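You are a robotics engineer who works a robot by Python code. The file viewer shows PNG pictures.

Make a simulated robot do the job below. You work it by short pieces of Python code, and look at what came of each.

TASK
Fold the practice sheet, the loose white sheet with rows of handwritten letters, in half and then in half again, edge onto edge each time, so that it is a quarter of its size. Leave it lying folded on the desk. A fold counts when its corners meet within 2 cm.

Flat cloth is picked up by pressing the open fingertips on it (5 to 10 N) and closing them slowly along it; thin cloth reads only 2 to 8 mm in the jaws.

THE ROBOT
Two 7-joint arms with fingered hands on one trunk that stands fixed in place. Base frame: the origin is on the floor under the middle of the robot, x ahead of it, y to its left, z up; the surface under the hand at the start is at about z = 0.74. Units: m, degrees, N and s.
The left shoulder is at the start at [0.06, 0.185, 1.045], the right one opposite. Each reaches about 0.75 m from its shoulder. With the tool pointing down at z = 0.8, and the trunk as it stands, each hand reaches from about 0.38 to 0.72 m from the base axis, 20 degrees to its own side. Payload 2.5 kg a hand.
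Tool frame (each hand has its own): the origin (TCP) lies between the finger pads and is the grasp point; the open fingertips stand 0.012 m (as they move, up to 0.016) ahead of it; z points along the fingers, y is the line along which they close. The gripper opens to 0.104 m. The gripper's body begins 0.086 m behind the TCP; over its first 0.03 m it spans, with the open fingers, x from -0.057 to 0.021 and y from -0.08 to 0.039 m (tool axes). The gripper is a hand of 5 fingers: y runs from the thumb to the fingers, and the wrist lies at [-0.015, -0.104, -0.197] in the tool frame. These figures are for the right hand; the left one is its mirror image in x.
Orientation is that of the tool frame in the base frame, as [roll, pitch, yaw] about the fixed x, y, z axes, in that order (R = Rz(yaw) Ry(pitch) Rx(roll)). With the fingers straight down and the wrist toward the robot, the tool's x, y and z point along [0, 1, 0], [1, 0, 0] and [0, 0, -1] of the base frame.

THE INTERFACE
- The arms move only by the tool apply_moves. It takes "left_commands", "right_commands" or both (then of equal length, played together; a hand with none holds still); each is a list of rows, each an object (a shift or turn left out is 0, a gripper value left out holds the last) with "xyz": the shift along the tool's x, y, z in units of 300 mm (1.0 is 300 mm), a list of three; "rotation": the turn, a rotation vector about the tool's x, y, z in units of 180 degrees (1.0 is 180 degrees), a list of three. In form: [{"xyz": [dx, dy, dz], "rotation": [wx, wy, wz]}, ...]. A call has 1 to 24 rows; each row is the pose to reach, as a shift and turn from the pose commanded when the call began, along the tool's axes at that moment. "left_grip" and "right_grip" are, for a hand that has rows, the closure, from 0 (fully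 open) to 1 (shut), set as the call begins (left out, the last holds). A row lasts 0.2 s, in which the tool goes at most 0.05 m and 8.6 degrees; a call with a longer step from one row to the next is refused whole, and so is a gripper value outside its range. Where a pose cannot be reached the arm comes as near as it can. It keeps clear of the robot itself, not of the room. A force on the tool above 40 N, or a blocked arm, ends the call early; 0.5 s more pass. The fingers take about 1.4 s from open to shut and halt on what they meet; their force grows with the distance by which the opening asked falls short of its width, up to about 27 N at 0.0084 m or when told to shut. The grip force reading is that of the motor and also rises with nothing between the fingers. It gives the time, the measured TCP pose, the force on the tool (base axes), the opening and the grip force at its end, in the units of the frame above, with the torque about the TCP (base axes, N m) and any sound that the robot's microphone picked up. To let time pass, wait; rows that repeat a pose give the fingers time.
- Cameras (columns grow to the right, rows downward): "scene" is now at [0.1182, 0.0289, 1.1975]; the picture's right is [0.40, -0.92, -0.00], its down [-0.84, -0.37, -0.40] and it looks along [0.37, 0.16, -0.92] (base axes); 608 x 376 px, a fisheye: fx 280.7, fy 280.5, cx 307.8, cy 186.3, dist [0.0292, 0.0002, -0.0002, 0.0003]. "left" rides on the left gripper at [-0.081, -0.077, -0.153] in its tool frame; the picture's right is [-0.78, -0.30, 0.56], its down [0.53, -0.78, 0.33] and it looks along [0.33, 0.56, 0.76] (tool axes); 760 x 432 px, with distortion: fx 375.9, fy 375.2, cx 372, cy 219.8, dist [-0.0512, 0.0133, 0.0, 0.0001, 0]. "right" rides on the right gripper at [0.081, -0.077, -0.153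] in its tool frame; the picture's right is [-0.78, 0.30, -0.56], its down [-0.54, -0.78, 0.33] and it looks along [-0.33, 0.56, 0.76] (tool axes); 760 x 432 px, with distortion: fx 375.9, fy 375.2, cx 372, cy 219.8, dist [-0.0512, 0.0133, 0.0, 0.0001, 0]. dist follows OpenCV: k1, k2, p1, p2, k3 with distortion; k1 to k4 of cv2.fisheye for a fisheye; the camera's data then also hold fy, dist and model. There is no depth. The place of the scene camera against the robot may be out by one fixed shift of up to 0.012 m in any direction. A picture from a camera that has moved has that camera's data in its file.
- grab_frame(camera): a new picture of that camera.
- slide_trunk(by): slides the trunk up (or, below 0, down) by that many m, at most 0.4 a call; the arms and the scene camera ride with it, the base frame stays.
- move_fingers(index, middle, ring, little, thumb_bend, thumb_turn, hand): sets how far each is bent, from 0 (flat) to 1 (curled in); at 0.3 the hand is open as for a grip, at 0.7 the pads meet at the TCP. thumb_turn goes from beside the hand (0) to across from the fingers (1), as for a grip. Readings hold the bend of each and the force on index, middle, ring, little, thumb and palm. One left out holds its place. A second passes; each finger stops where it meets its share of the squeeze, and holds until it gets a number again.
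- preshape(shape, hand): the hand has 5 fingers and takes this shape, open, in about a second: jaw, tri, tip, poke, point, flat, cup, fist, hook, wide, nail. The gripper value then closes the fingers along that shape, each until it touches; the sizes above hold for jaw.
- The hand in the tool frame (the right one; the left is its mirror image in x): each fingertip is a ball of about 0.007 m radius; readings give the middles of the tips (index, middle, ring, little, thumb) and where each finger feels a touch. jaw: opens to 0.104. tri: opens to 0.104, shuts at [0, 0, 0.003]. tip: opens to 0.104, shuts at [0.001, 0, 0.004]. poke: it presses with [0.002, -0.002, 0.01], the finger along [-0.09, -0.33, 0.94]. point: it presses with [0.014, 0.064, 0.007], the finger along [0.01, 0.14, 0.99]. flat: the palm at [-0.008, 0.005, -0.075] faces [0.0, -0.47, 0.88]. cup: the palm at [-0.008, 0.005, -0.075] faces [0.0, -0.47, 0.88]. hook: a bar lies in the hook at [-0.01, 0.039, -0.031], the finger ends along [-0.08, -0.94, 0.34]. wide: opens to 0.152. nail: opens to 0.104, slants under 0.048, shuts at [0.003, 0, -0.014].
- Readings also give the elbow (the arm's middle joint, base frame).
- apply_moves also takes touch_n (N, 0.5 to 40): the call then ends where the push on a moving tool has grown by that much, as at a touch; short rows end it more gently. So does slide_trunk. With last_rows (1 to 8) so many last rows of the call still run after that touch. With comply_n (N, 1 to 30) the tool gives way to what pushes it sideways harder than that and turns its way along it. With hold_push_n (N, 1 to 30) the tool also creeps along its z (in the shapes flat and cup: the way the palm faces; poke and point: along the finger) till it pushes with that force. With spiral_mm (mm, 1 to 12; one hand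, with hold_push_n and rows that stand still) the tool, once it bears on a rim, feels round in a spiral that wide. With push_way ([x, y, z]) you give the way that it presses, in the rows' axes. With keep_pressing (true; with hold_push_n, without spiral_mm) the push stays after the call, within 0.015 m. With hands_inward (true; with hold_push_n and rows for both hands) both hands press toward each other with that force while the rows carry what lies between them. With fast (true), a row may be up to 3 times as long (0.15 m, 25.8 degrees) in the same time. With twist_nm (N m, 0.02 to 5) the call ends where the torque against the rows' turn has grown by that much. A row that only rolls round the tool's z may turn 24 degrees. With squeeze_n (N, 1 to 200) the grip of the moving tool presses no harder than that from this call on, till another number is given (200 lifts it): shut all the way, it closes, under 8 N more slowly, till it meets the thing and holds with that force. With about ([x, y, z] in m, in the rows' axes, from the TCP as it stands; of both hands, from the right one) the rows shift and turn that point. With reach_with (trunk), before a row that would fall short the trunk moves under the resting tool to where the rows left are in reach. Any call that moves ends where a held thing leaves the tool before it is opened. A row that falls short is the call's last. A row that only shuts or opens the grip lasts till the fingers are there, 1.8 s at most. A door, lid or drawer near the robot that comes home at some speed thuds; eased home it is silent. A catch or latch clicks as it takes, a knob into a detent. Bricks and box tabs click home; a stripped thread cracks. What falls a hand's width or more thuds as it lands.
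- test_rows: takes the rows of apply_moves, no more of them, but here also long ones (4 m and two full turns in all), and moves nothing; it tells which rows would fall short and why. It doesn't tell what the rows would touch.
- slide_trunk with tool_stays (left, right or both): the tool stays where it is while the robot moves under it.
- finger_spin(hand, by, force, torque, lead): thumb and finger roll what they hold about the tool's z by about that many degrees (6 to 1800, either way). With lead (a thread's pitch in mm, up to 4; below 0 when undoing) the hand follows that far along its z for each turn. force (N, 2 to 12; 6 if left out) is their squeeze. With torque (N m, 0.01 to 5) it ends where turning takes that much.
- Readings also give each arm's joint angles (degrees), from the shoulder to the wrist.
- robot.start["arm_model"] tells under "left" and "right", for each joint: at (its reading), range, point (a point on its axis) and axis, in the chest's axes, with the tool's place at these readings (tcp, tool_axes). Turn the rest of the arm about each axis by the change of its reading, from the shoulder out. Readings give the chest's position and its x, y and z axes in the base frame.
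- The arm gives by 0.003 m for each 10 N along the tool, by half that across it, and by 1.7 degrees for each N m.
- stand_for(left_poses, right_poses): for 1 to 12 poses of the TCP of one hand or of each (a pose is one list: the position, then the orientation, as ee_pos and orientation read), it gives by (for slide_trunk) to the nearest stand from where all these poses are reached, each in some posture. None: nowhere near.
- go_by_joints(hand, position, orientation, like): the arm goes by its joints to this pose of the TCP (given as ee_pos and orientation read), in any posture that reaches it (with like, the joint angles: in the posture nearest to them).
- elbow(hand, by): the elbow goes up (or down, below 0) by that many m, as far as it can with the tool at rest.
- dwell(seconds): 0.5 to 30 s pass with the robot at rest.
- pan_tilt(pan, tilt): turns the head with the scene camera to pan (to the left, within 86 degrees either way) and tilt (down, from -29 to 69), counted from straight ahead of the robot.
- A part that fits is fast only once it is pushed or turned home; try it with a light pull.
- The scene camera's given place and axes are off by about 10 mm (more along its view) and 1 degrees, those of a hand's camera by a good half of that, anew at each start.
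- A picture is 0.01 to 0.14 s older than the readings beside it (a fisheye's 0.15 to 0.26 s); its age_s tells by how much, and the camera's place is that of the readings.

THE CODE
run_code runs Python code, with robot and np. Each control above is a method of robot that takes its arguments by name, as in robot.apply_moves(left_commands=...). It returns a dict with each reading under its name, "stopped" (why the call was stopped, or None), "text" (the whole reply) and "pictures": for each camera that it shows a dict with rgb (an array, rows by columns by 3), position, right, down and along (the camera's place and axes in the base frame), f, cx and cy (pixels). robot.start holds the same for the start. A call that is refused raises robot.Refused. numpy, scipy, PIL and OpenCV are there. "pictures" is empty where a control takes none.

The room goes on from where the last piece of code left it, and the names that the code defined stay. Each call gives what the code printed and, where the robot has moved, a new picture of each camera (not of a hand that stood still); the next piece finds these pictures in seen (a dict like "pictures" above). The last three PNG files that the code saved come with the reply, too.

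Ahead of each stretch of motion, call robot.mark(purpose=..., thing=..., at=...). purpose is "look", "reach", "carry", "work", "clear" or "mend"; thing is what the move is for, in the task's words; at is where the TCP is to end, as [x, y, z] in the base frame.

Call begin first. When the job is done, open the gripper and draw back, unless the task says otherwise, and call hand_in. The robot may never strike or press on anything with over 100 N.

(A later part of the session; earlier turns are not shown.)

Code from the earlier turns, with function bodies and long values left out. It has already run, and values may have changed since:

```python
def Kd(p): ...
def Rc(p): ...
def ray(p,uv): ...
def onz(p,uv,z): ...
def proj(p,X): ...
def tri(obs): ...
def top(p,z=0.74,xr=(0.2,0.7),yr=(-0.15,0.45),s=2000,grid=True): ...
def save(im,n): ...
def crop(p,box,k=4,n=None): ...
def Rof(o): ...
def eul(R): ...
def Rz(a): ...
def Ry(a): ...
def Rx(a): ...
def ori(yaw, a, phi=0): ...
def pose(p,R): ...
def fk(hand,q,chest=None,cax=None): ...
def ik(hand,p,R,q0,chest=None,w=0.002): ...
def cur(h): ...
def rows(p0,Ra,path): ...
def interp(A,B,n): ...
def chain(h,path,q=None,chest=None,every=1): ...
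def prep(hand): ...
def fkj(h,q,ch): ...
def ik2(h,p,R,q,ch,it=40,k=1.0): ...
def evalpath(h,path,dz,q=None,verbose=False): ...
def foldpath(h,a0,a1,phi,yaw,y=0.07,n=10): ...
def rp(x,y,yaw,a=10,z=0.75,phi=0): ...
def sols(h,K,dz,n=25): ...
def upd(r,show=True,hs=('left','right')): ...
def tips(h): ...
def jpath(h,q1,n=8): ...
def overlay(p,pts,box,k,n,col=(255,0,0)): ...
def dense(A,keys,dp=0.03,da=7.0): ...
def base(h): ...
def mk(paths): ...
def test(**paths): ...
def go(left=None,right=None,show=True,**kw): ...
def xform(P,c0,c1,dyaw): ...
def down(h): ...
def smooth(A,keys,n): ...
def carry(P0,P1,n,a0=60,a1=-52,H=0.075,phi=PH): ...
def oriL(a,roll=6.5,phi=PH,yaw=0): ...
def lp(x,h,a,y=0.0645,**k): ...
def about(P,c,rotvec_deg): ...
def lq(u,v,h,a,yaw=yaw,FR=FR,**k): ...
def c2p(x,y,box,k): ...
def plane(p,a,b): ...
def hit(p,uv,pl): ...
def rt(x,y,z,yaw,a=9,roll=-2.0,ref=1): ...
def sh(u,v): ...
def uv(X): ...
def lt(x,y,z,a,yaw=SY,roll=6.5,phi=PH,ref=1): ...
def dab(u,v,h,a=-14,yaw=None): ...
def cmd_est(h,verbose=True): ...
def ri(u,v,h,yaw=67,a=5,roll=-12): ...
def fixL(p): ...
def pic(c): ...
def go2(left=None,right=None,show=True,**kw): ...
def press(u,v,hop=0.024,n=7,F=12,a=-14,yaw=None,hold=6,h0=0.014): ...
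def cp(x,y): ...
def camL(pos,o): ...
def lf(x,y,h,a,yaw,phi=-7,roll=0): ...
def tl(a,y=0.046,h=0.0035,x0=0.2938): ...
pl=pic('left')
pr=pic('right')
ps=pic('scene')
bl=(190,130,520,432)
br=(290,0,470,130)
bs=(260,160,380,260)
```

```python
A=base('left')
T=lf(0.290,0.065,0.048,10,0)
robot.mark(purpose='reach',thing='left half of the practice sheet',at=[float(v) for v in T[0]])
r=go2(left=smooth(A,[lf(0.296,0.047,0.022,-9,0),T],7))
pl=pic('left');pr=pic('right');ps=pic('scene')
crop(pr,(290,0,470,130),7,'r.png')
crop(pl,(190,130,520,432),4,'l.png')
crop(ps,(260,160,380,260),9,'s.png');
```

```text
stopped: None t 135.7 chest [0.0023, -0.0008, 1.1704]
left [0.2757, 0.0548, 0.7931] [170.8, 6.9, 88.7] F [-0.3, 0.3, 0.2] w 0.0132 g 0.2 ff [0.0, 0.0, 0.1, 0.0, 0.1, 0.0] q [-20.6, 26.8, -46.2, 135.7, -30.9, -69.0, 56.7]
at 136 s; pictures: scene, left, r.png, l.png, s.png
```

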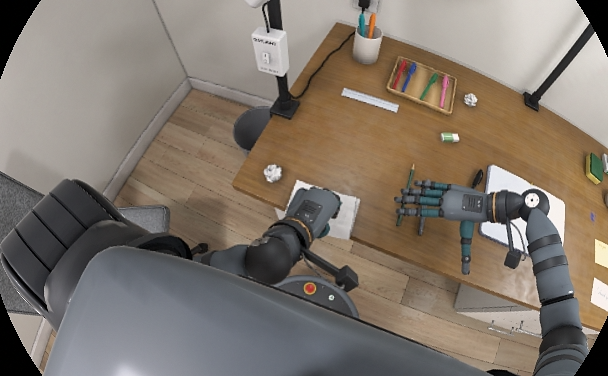

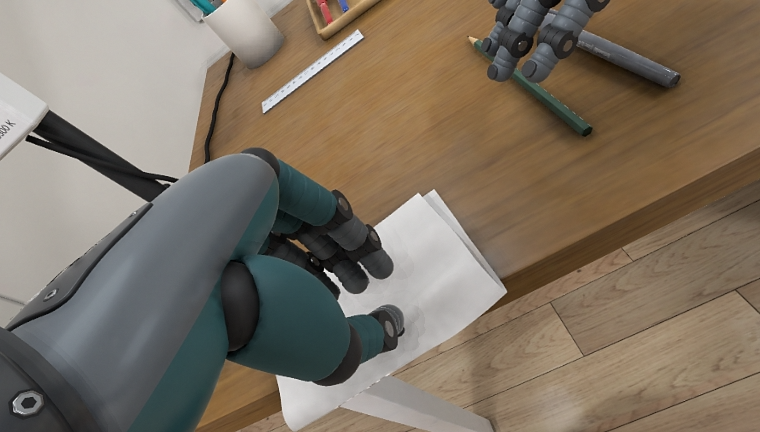

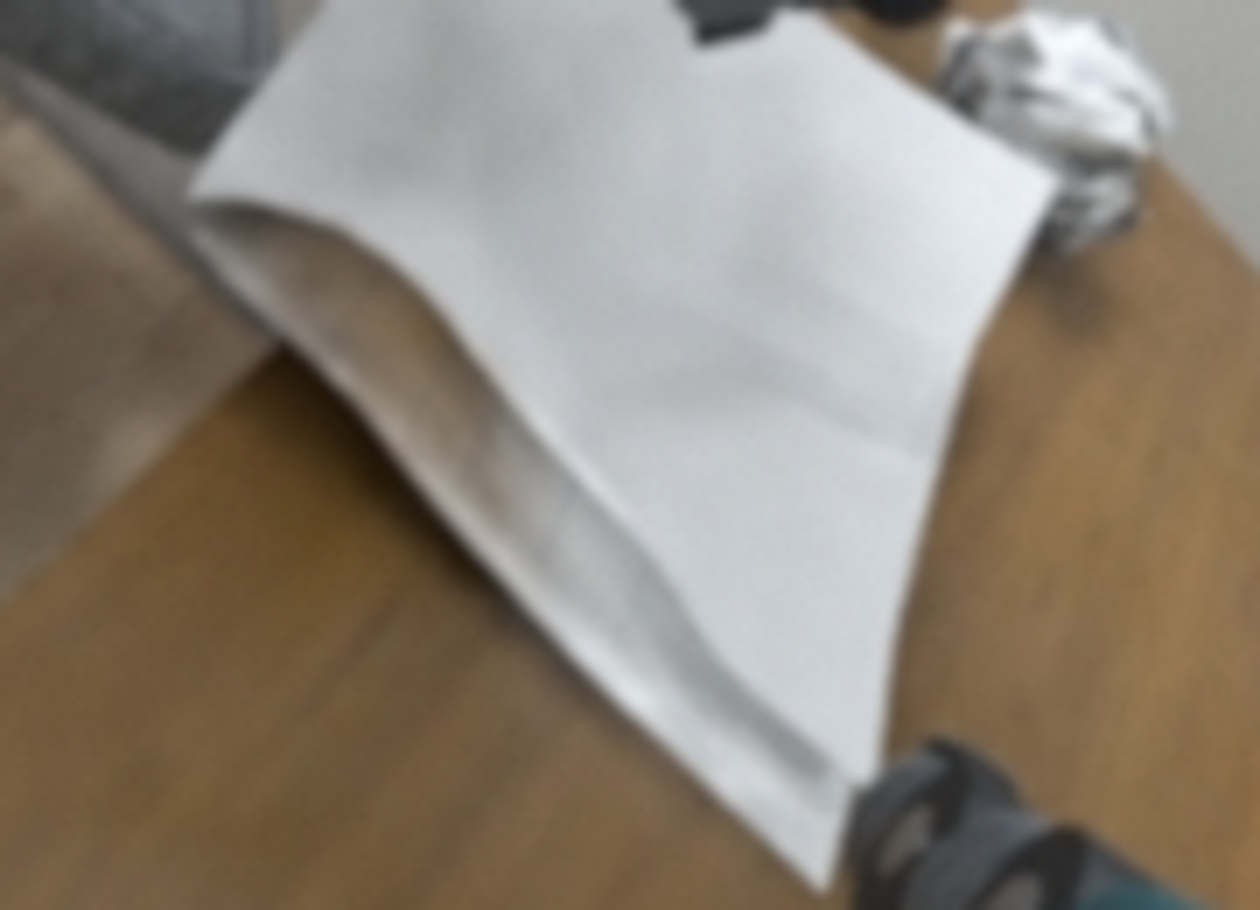

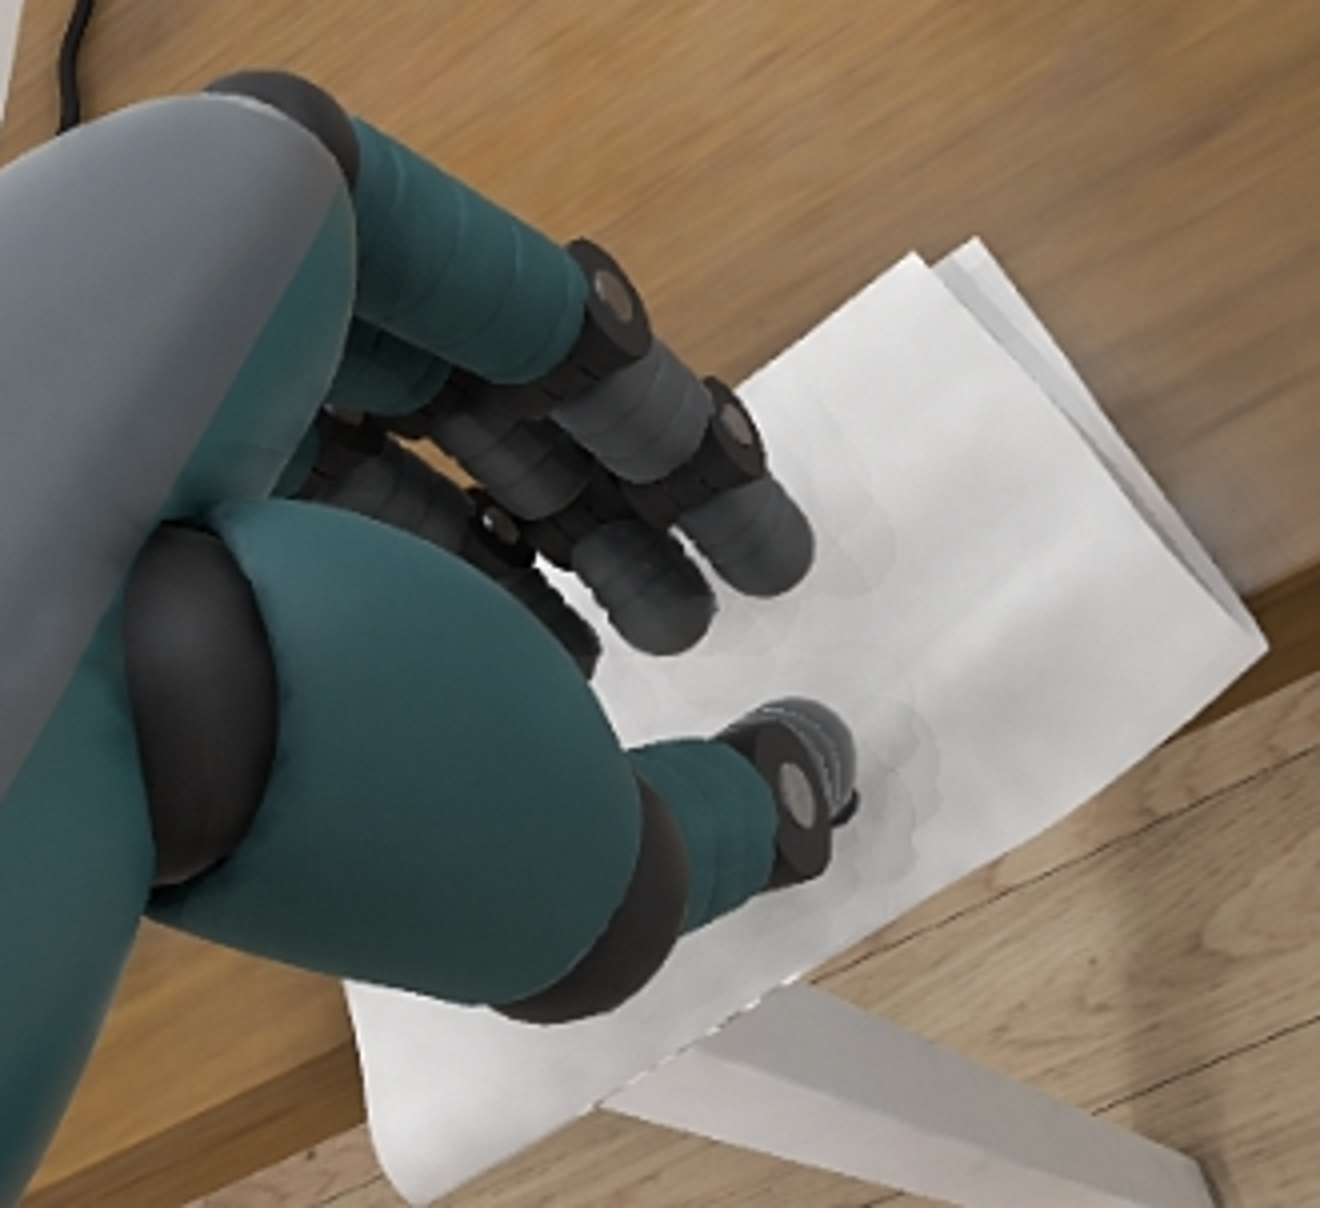

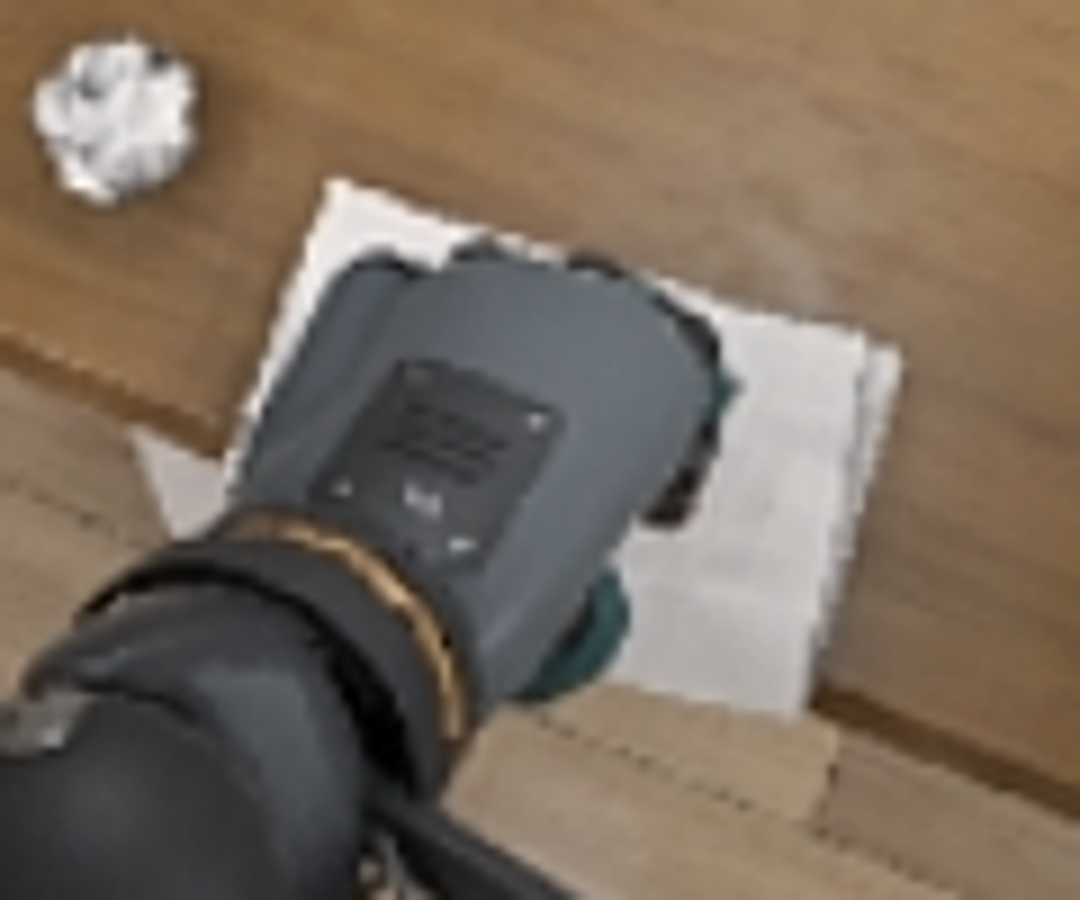

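```python
for nm,a,b,c in [('LR',(976,237),(822,893),(902,346)),('UR',(914,252),(880,800),(866,330)),('CR',(1269,650),(188,200),(795,718))]:
    X,e=tri([(pl,c2p(*a,bl,4)),(pr,c2p(*b,br,7)),(ps,c2p(*c,bs,9))]);print(nm,X,e,onz(pl,[c2p(*a,bl,4)],0.742))
X,e=tri([(pr,c2p(1060,178,br,7)),(ps,c2p(330,180,bs,9))]);print('UL',X,e)
print(onz(pl,[c2p(420,1205,bl,4),c2p(372,1140,bl,4),c2p(345,985,bl,4)],0.745))
save(top(pl,0.745,(0.22,0.42),(-0.04,0.2),4000),'l.png')
save(top(ps,0.745,(0.22,0.42),(-0.04,0.2),4000),'s.png')
crop(pl,(255,350,405,432),8,'r.png');
```

```text
LR [0.3696 0.0108 0.7373] [array([0.8, 2.4]), array([3.8, 0.6]), array([0.1, 0.7])] [[0.3676 0.0101 0.742 ]]
UR [0.3671 0.0211 0.7455] [array([0.7, 1.7]), array([2.5, 0.3]), array([0.1, 0.4])] [[0.3724 0.0216 0.742 ]]
CR [0.266  0.0009 0.7507] [array([-2.1,  2.7]), array([3.8, 1.6]), array([0.7, 1.4])] [[ 0.271  -0.0004  0.742 ]]
UL [0.3426 0.1548 0.7675] [array([0.5, 0.2]), array([-0.1,  0.2])]
[[0.2484 0.1485 0.745 ]
 [0.2608 0.1569 0.745 ]
 [0.2876 0.1608 0.745 ]]
at 136 s; pictures: l.png, s.png, r.png
```

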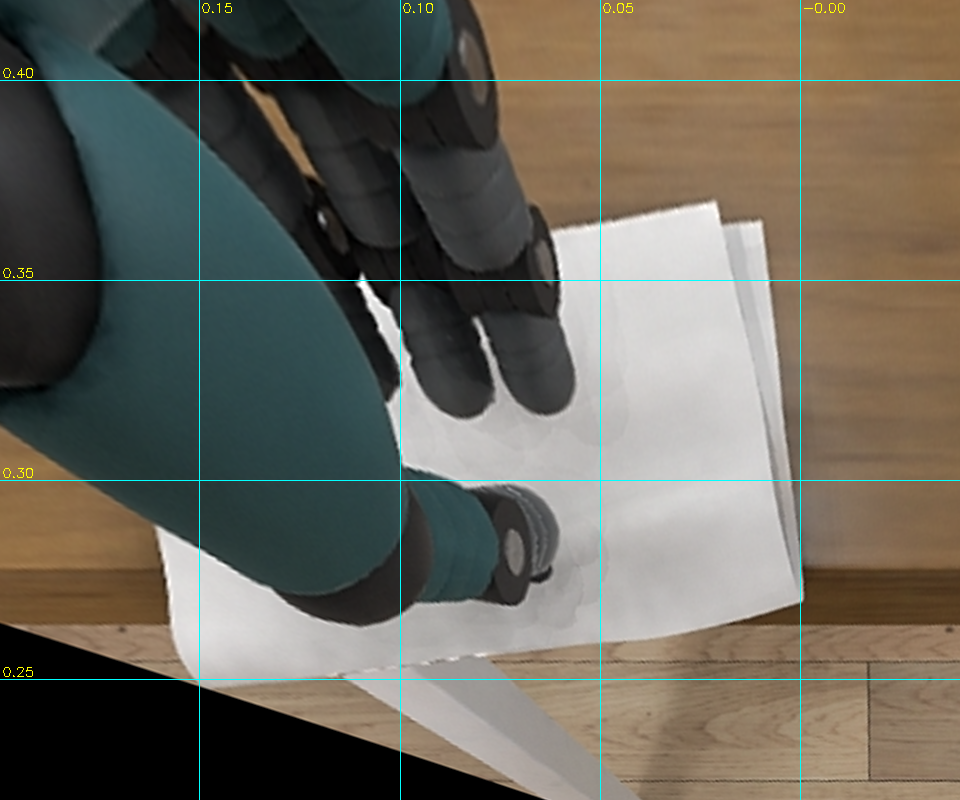

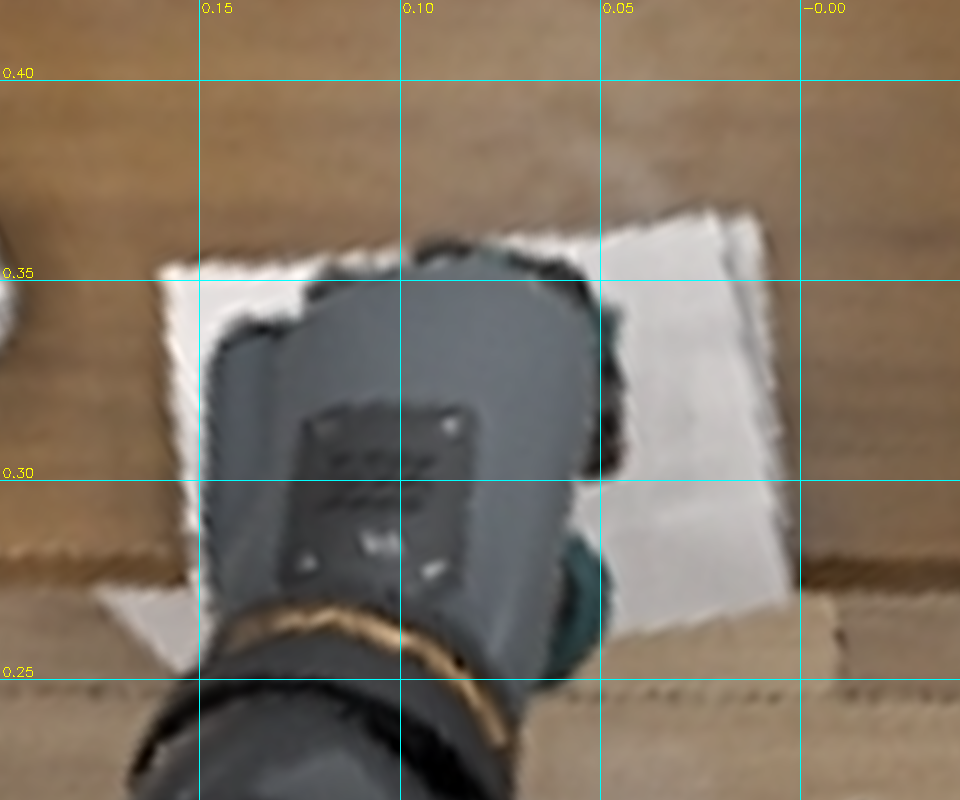

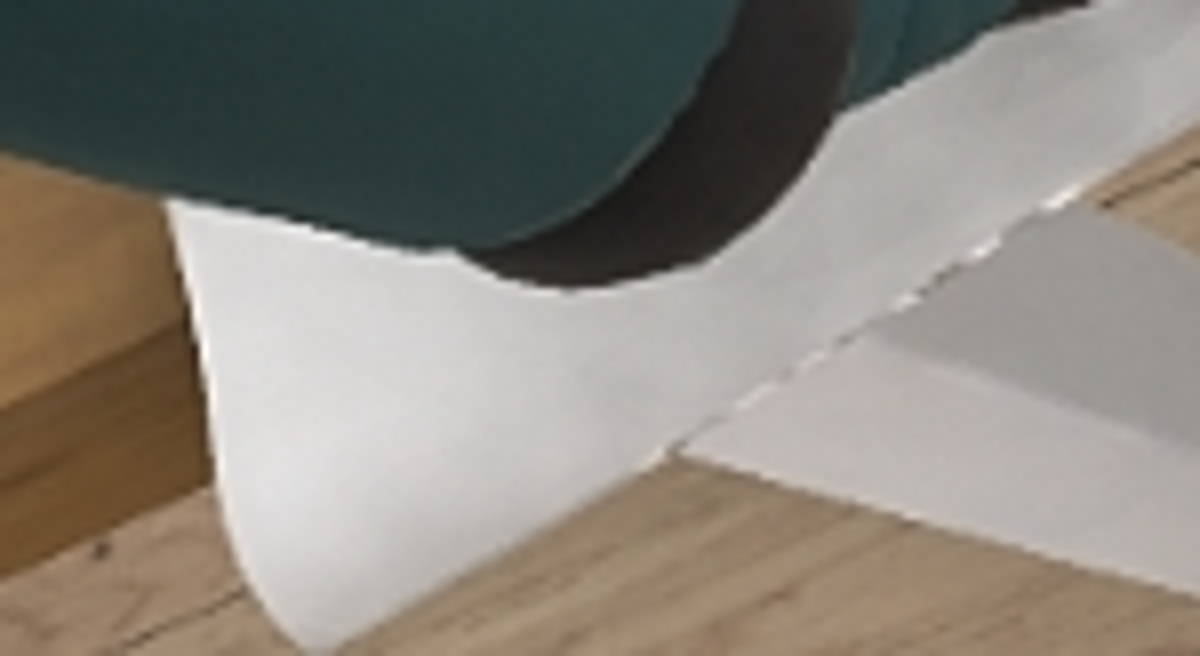

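```python
A=base('left')
T=lf(0.2935,0.128,0.0035,3,0)
robot.mark(purpose='mend',thing='practice sheet: straighten the left part of the strip beside the first crease',at=[float(v) for v in T[0]])
path=smooth(A,[lf(0.292,0.112,0.042,6,0),lf(0.293,0.127,0.024,3,0),lf(0.2935,0.128,0.010,3,0)],8)+[lf(0.2935,0.128,0.006,3,0),T]
test(left=path)
r=go2(left=path)
print(tips('left'))
pl=pic('left');pr=pic('right');ps=pic('scene')
crop(pr,(290,0,470,130),7,'r.png')
crop(pl,(190,130,570,432),4,'l.png')
crop(ps,(260,160,380,260),9,'s.png');
```

```text
every row is in reach
left fingertips at the last pose, as now bent (base frame): [[0.295, 0.111, 0.746], [0.295, 0.128, 0.744], [0.296, 0.145, 0.746], [0.296, 0.162, 0.756], [0.266, 0.117, 0.745]]
stopped: None t 138.1 chest [0.002, 0.0001, 1.1685]
left [0.2822, 0.117, 0.752] [177.3, 7.2, 89.6] F [0.5, 0.5, 5.7] w 0.0137 g 0.0 ff [0.0, 1.2, 0.1, 0.0, 0.0, 0.0] q [-21.1, 39.6, -36.1, 131.3, -13.4, -60.1, 59.8]
[[0.2952 0.1113 0.7496]
 [0.295  0.1278 0.7485]
 [0.2969 0.1441 0.7495]
 [0.2976 0.1619 0.7592]
 [0.2669 0.1168 0.7481]]
at 138 s; pictures: scene, left, r.png, l.png, s.png
```

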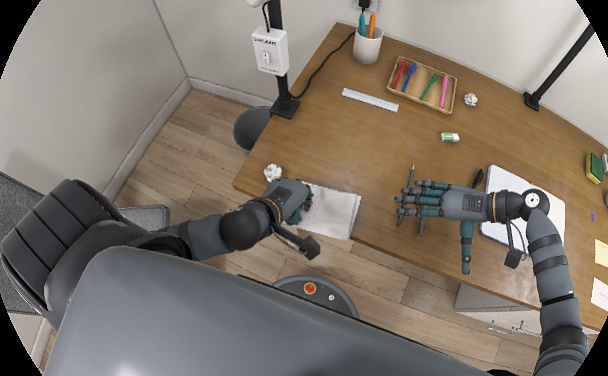

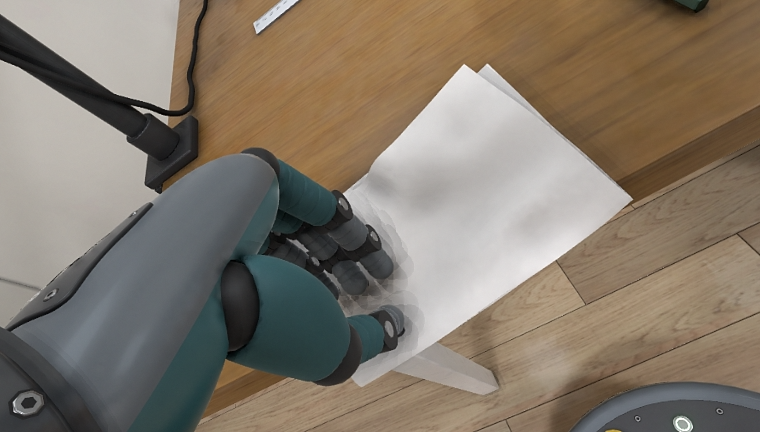

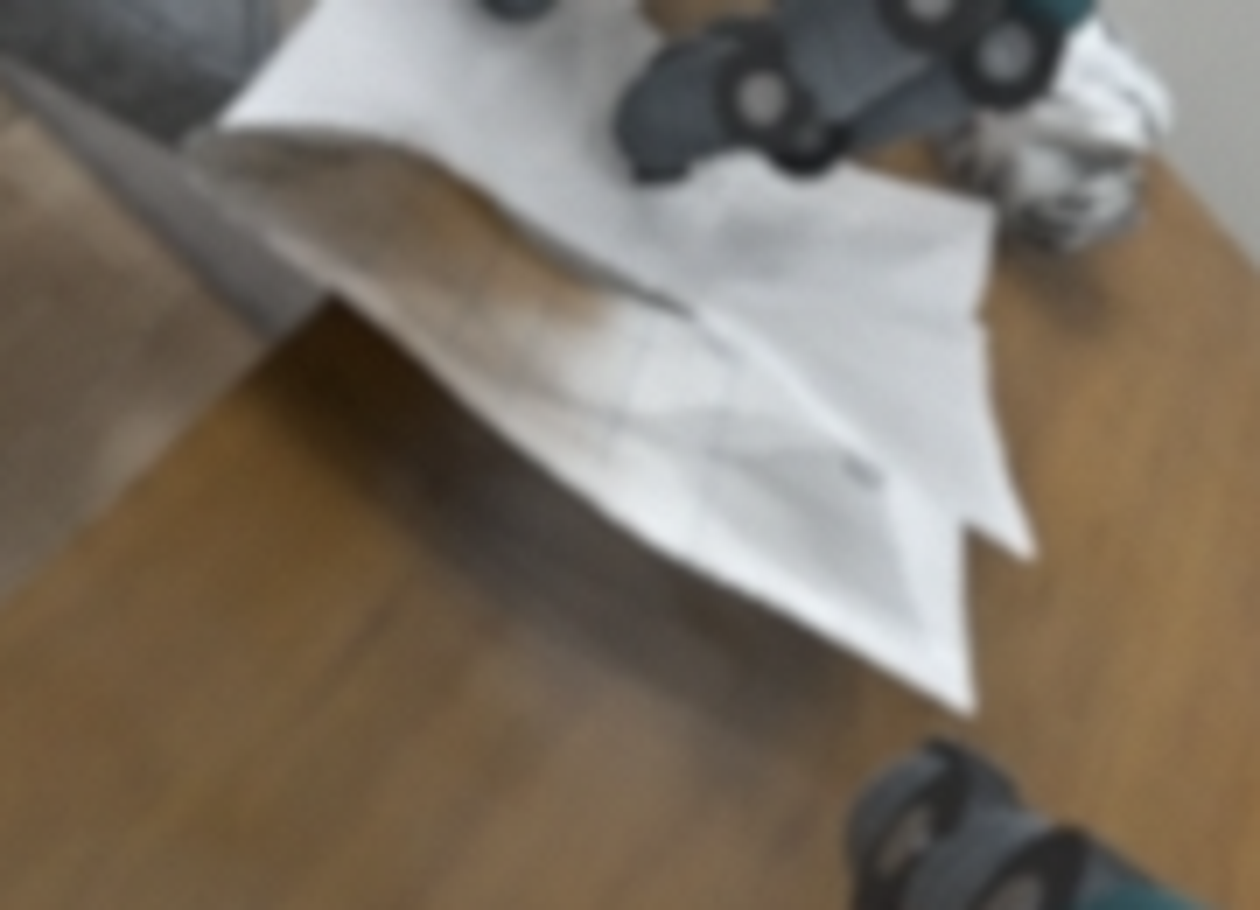

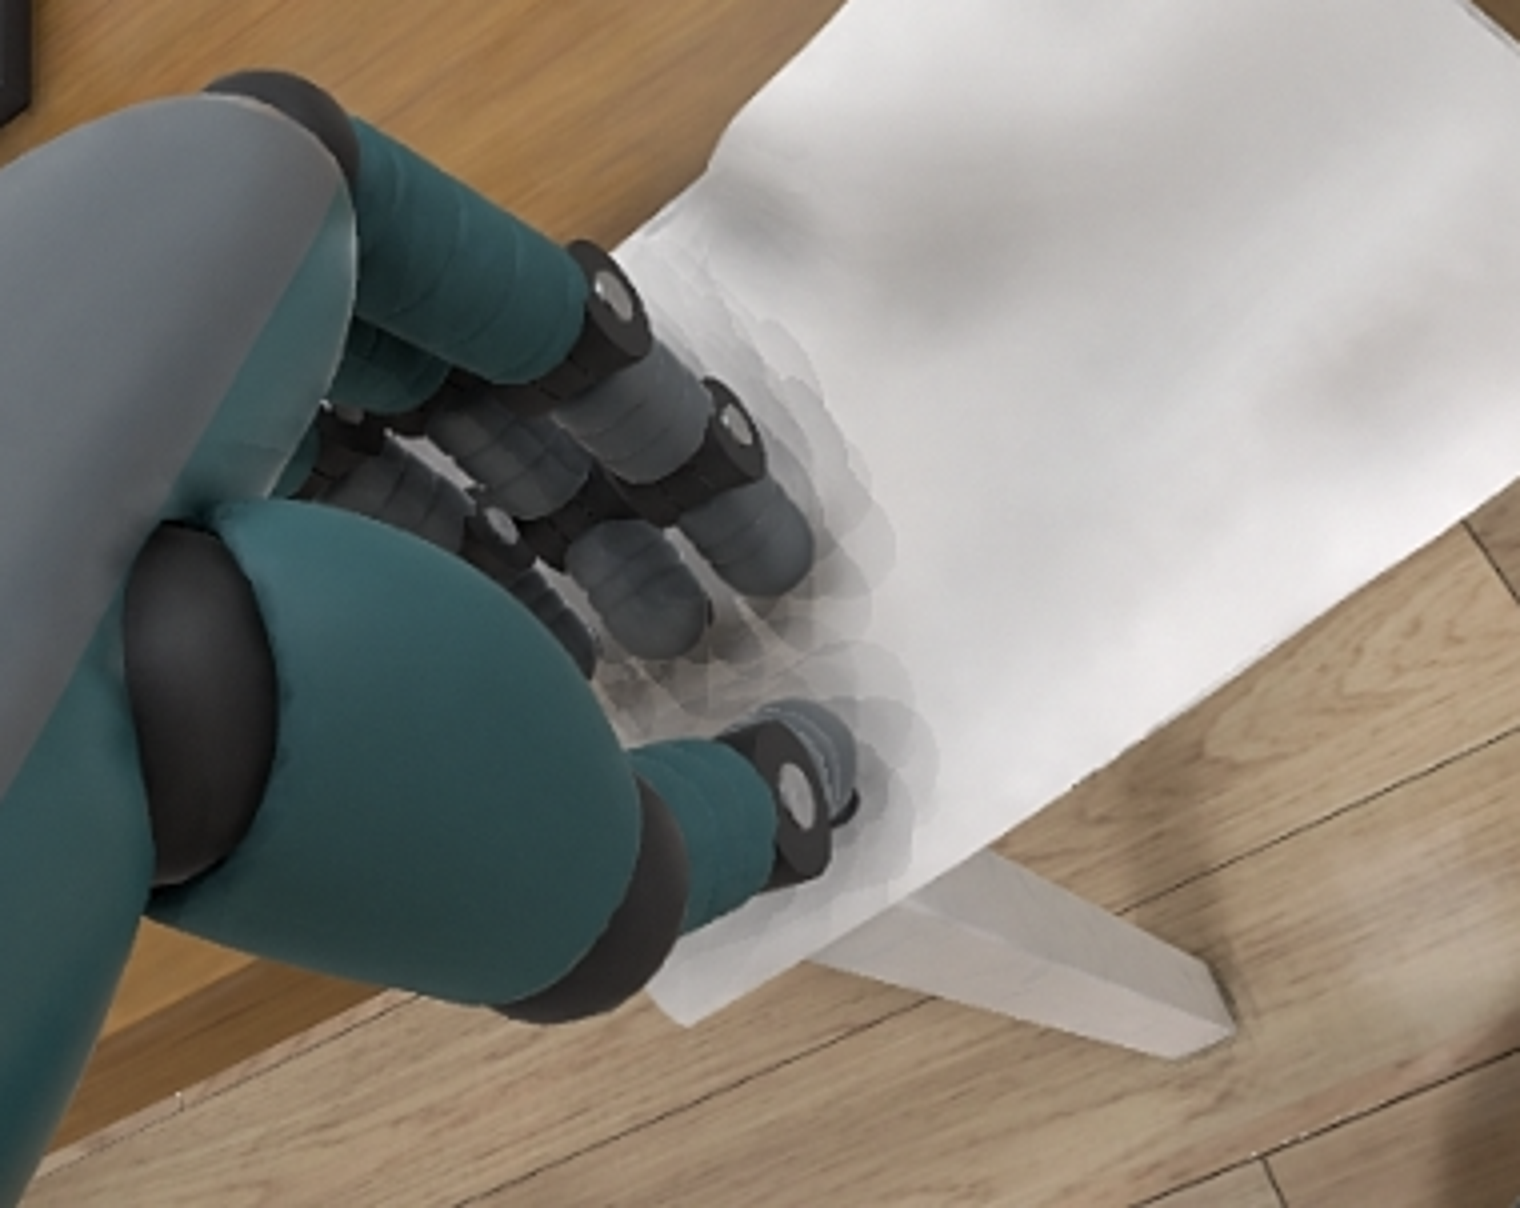

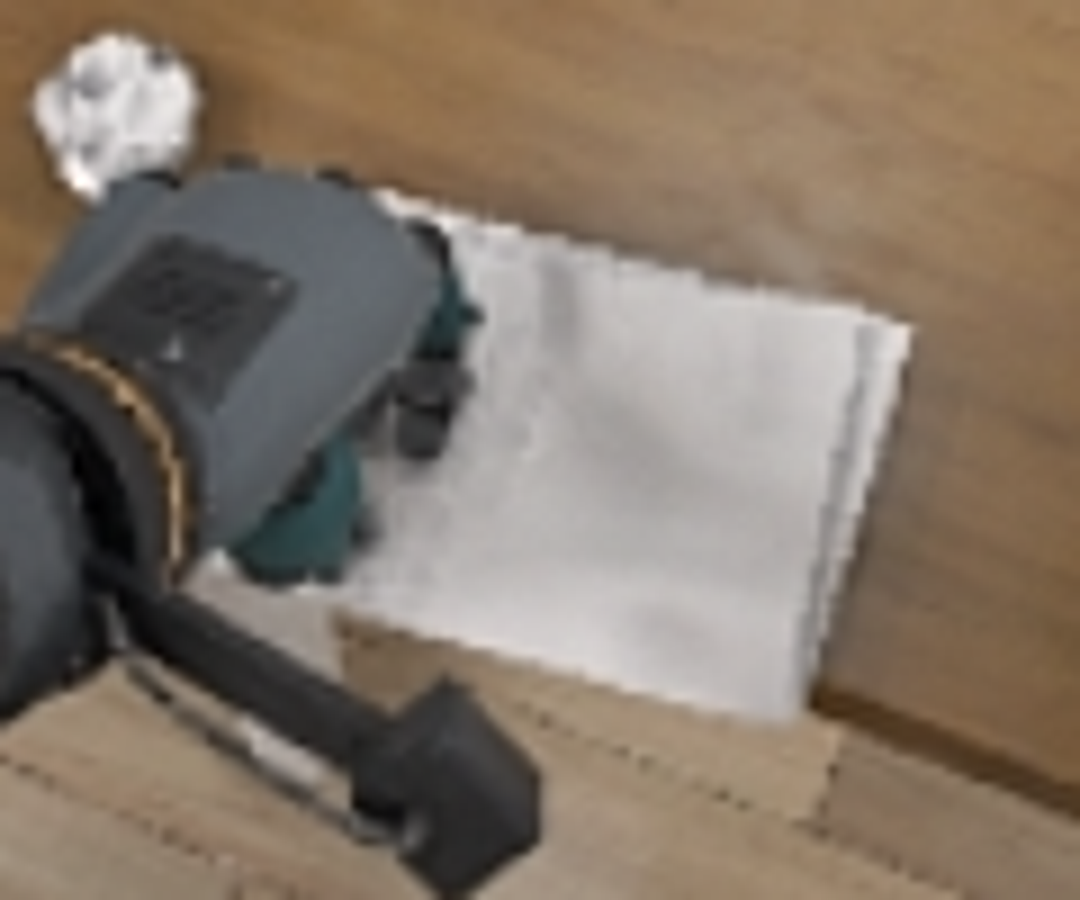

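```python
def tl2(a,h=0.0035): return lf(0.2935-0.007*np.radians(a-3)*0.7,0.128,h,a,0)
path=[tl2(a) for a in [7,13,20,27,32,35,36]]
test(left=path)
robot.mark(purpose='mend',thing='practice sheet: straighten the left part of the strip beside the first crease',at=[float(v) for v in path[-1][0]])
r=go2(left=path)
print(tips('left'))
pl=pic('left');pr=pic('right');ps=pic('scene')
crop(pr,(290,0,470,130),7,'r.png')
crop(pl,(250,40,680,432),3,'l.png')
crop(ps,(260,160,380,260),9,'s.png');
```

```text
every row is in reach
left fingertips at the last pose, as now bent (base frame): [[0.29, 0.111, 0.746], [0.29, 0.128, 0.745], [0.291, 0.145, 0.747], [0.286, 0.162, 0.755], [0.267, 0.117, 0.73]]
stopped: None t 140.3 chest [0.0016, -0.0004, 1.1695]
left [0.2764, 0.117, 0.7443] [144.4, 5.9, 86.0] F [-1.2, 0.1, 5.1] w 0.0128 g 0.1 ff [0.1, 0.1, 0.0, 0.0, 0.0, 0.1] q [-40.8, 27.9, -30.8, 111.3, -100.5, -34.2, 118.6]
[[0.2901 0.1107 0.7506]
 [0.293  0.1279 0.7474]
 [0.29   0.1442 0.7501]
 [0.2853 0.1619 0.7587]
 [0.2663 0.1169 0.7322]]
at 141 s; pictures: scene, left, r.png, l.png, s.png
```

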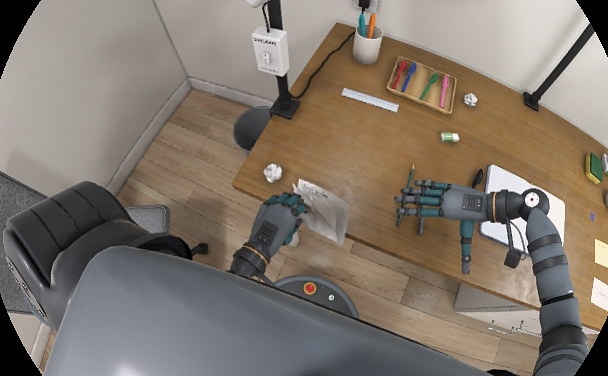

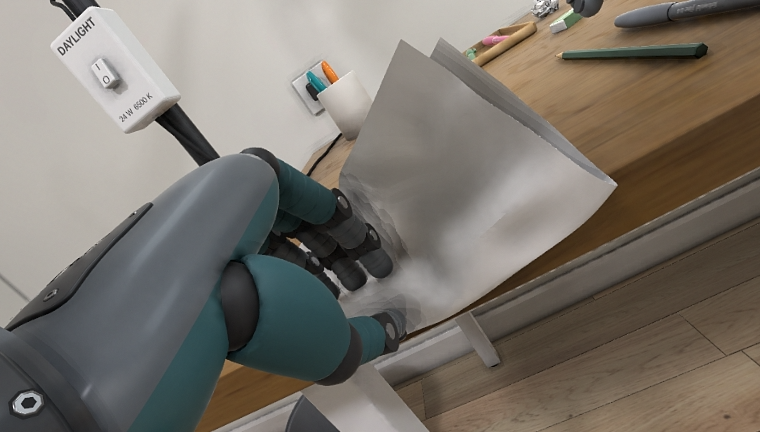

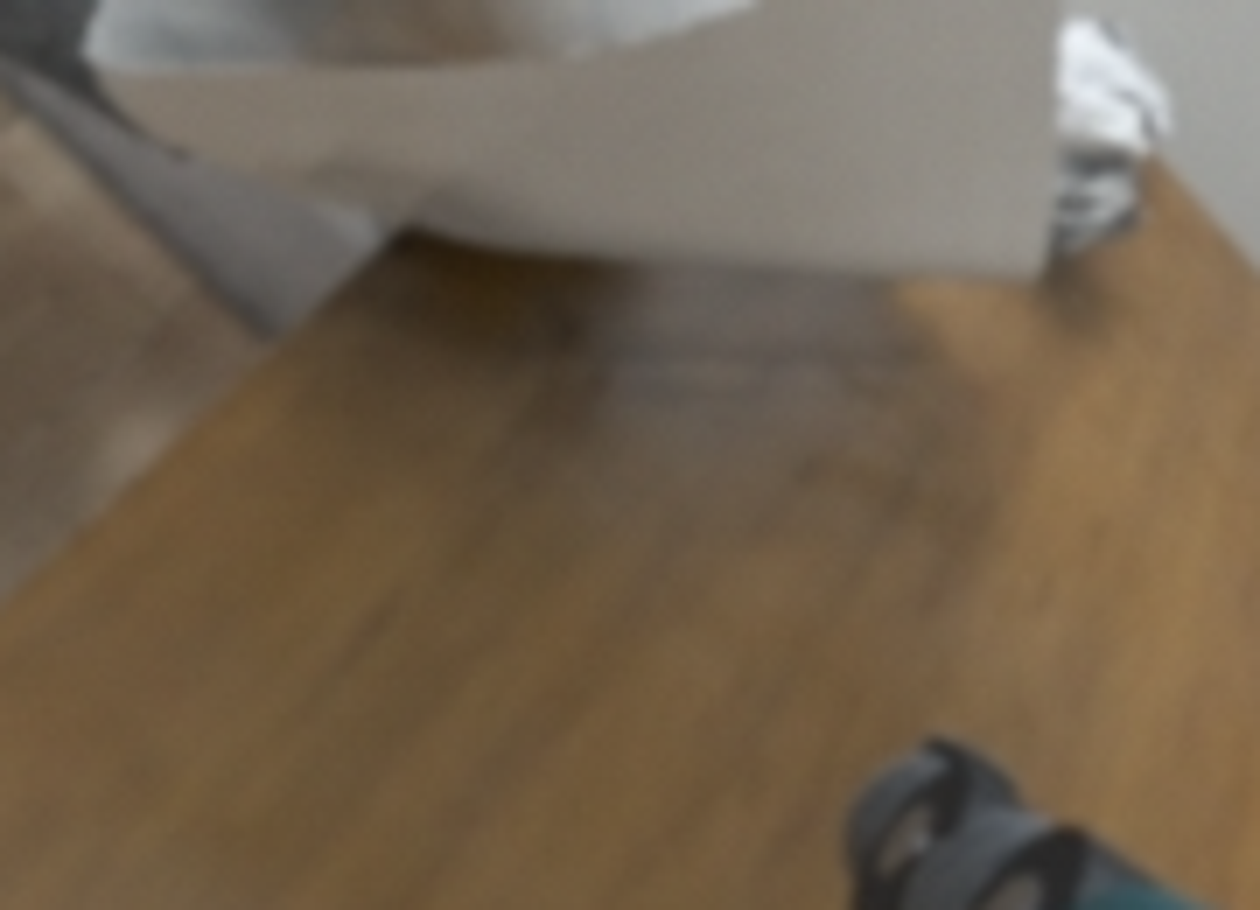

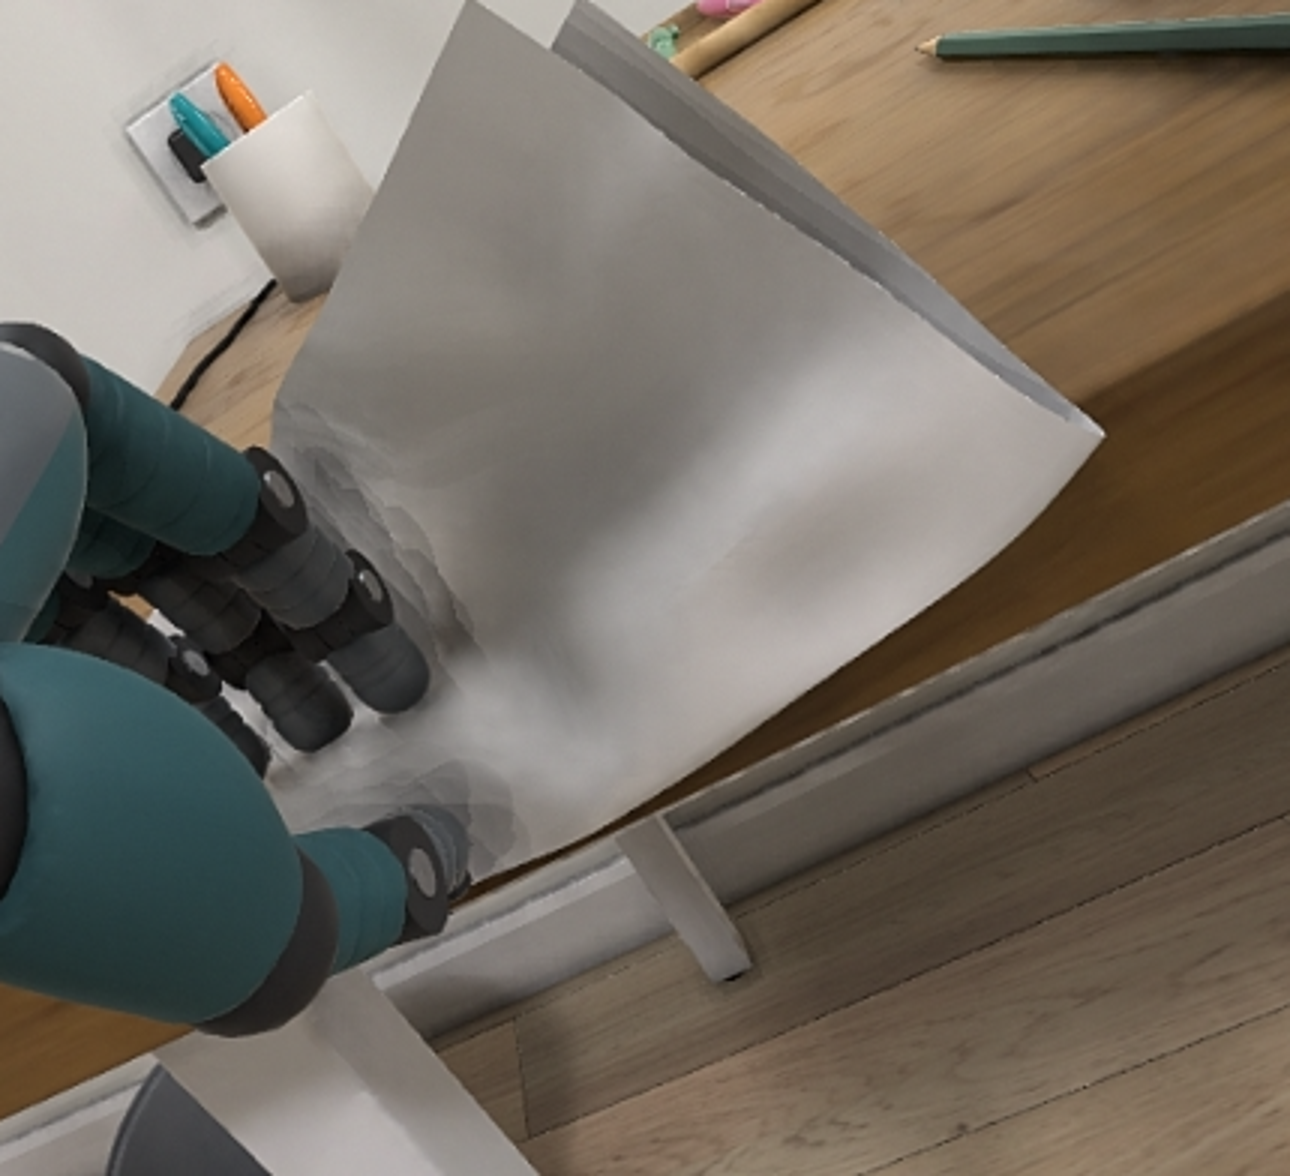

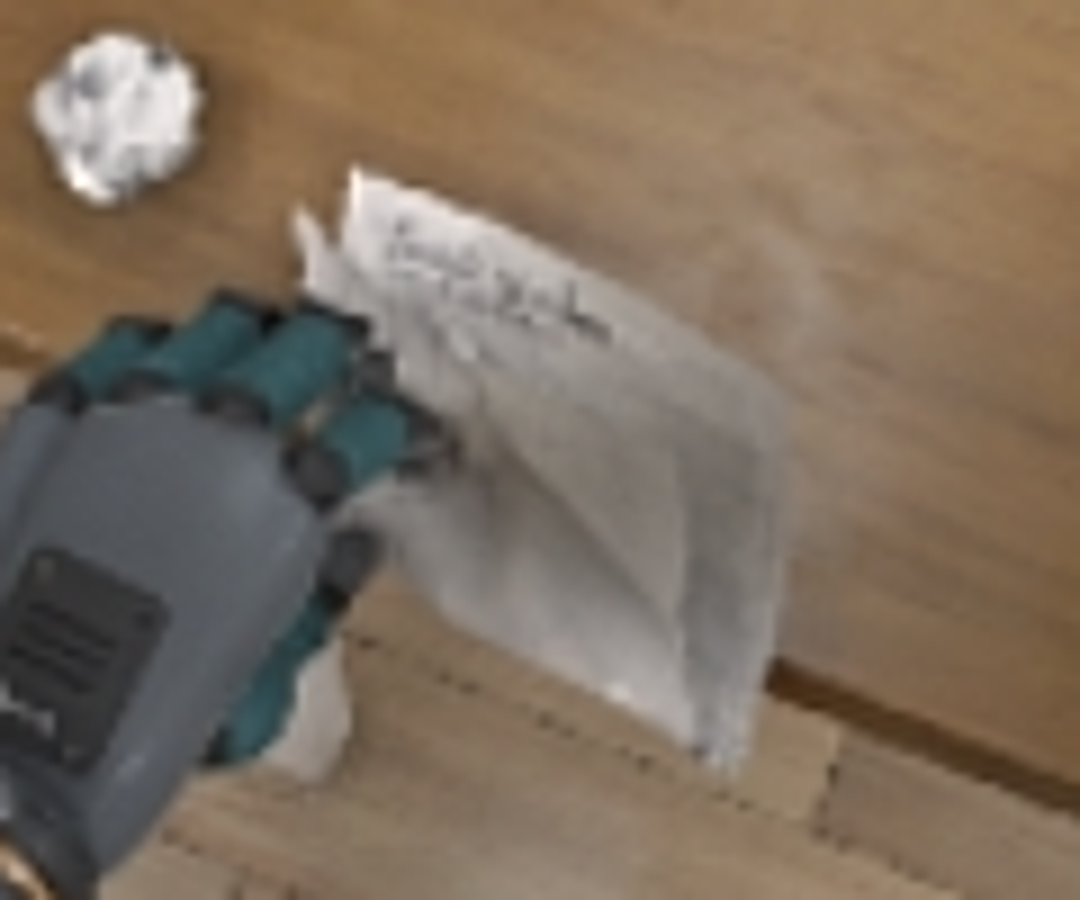

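```python
path=[tl2(a,h=0.003) for a in [32,25,17,9,1,-5,-8]]
robot.mark(purpose='mend',thing='practice sheet: let the straightened strip spring back',at=[float(v) for v in path[-1][0]])
r=go2(left=path)
print(tips('left'))
pl=pic('left');pr=pic('right');ps=pic('scene')
crop(pr,(290,0,470,130),7,'r.png')
crop(pl,(250,40,680,432),3,'l.png')
crop(ps,(260,160,380,260),9,'s.png');
```

```text
stopped: None t 142.6 chest [0.0026, 0.0001, 1.1689]
left [0.2826, 0.1177, 0.752] [-171.7, 6.8, 91.1] F [1.3, -0.2, 5.2] w 0.0104 g 2.0 ff [0.0, 0.0, 0.2, 0.0, 0.0, 0.0] q [-13.6, 36.0, -32.6, 130.5, 3.8, -73.0, 50.3]
[[0.2924 0.1112 0.7481]
 [0.292  0.1282 0.7468]
 [0.29   0.1453 0.7481]
 [0.2927 0.1617 0.757 ]
 [0.2737 0.1159 0.7516]]
at 143 s; pictures: scene, left, r.png, l.png, s.png
```

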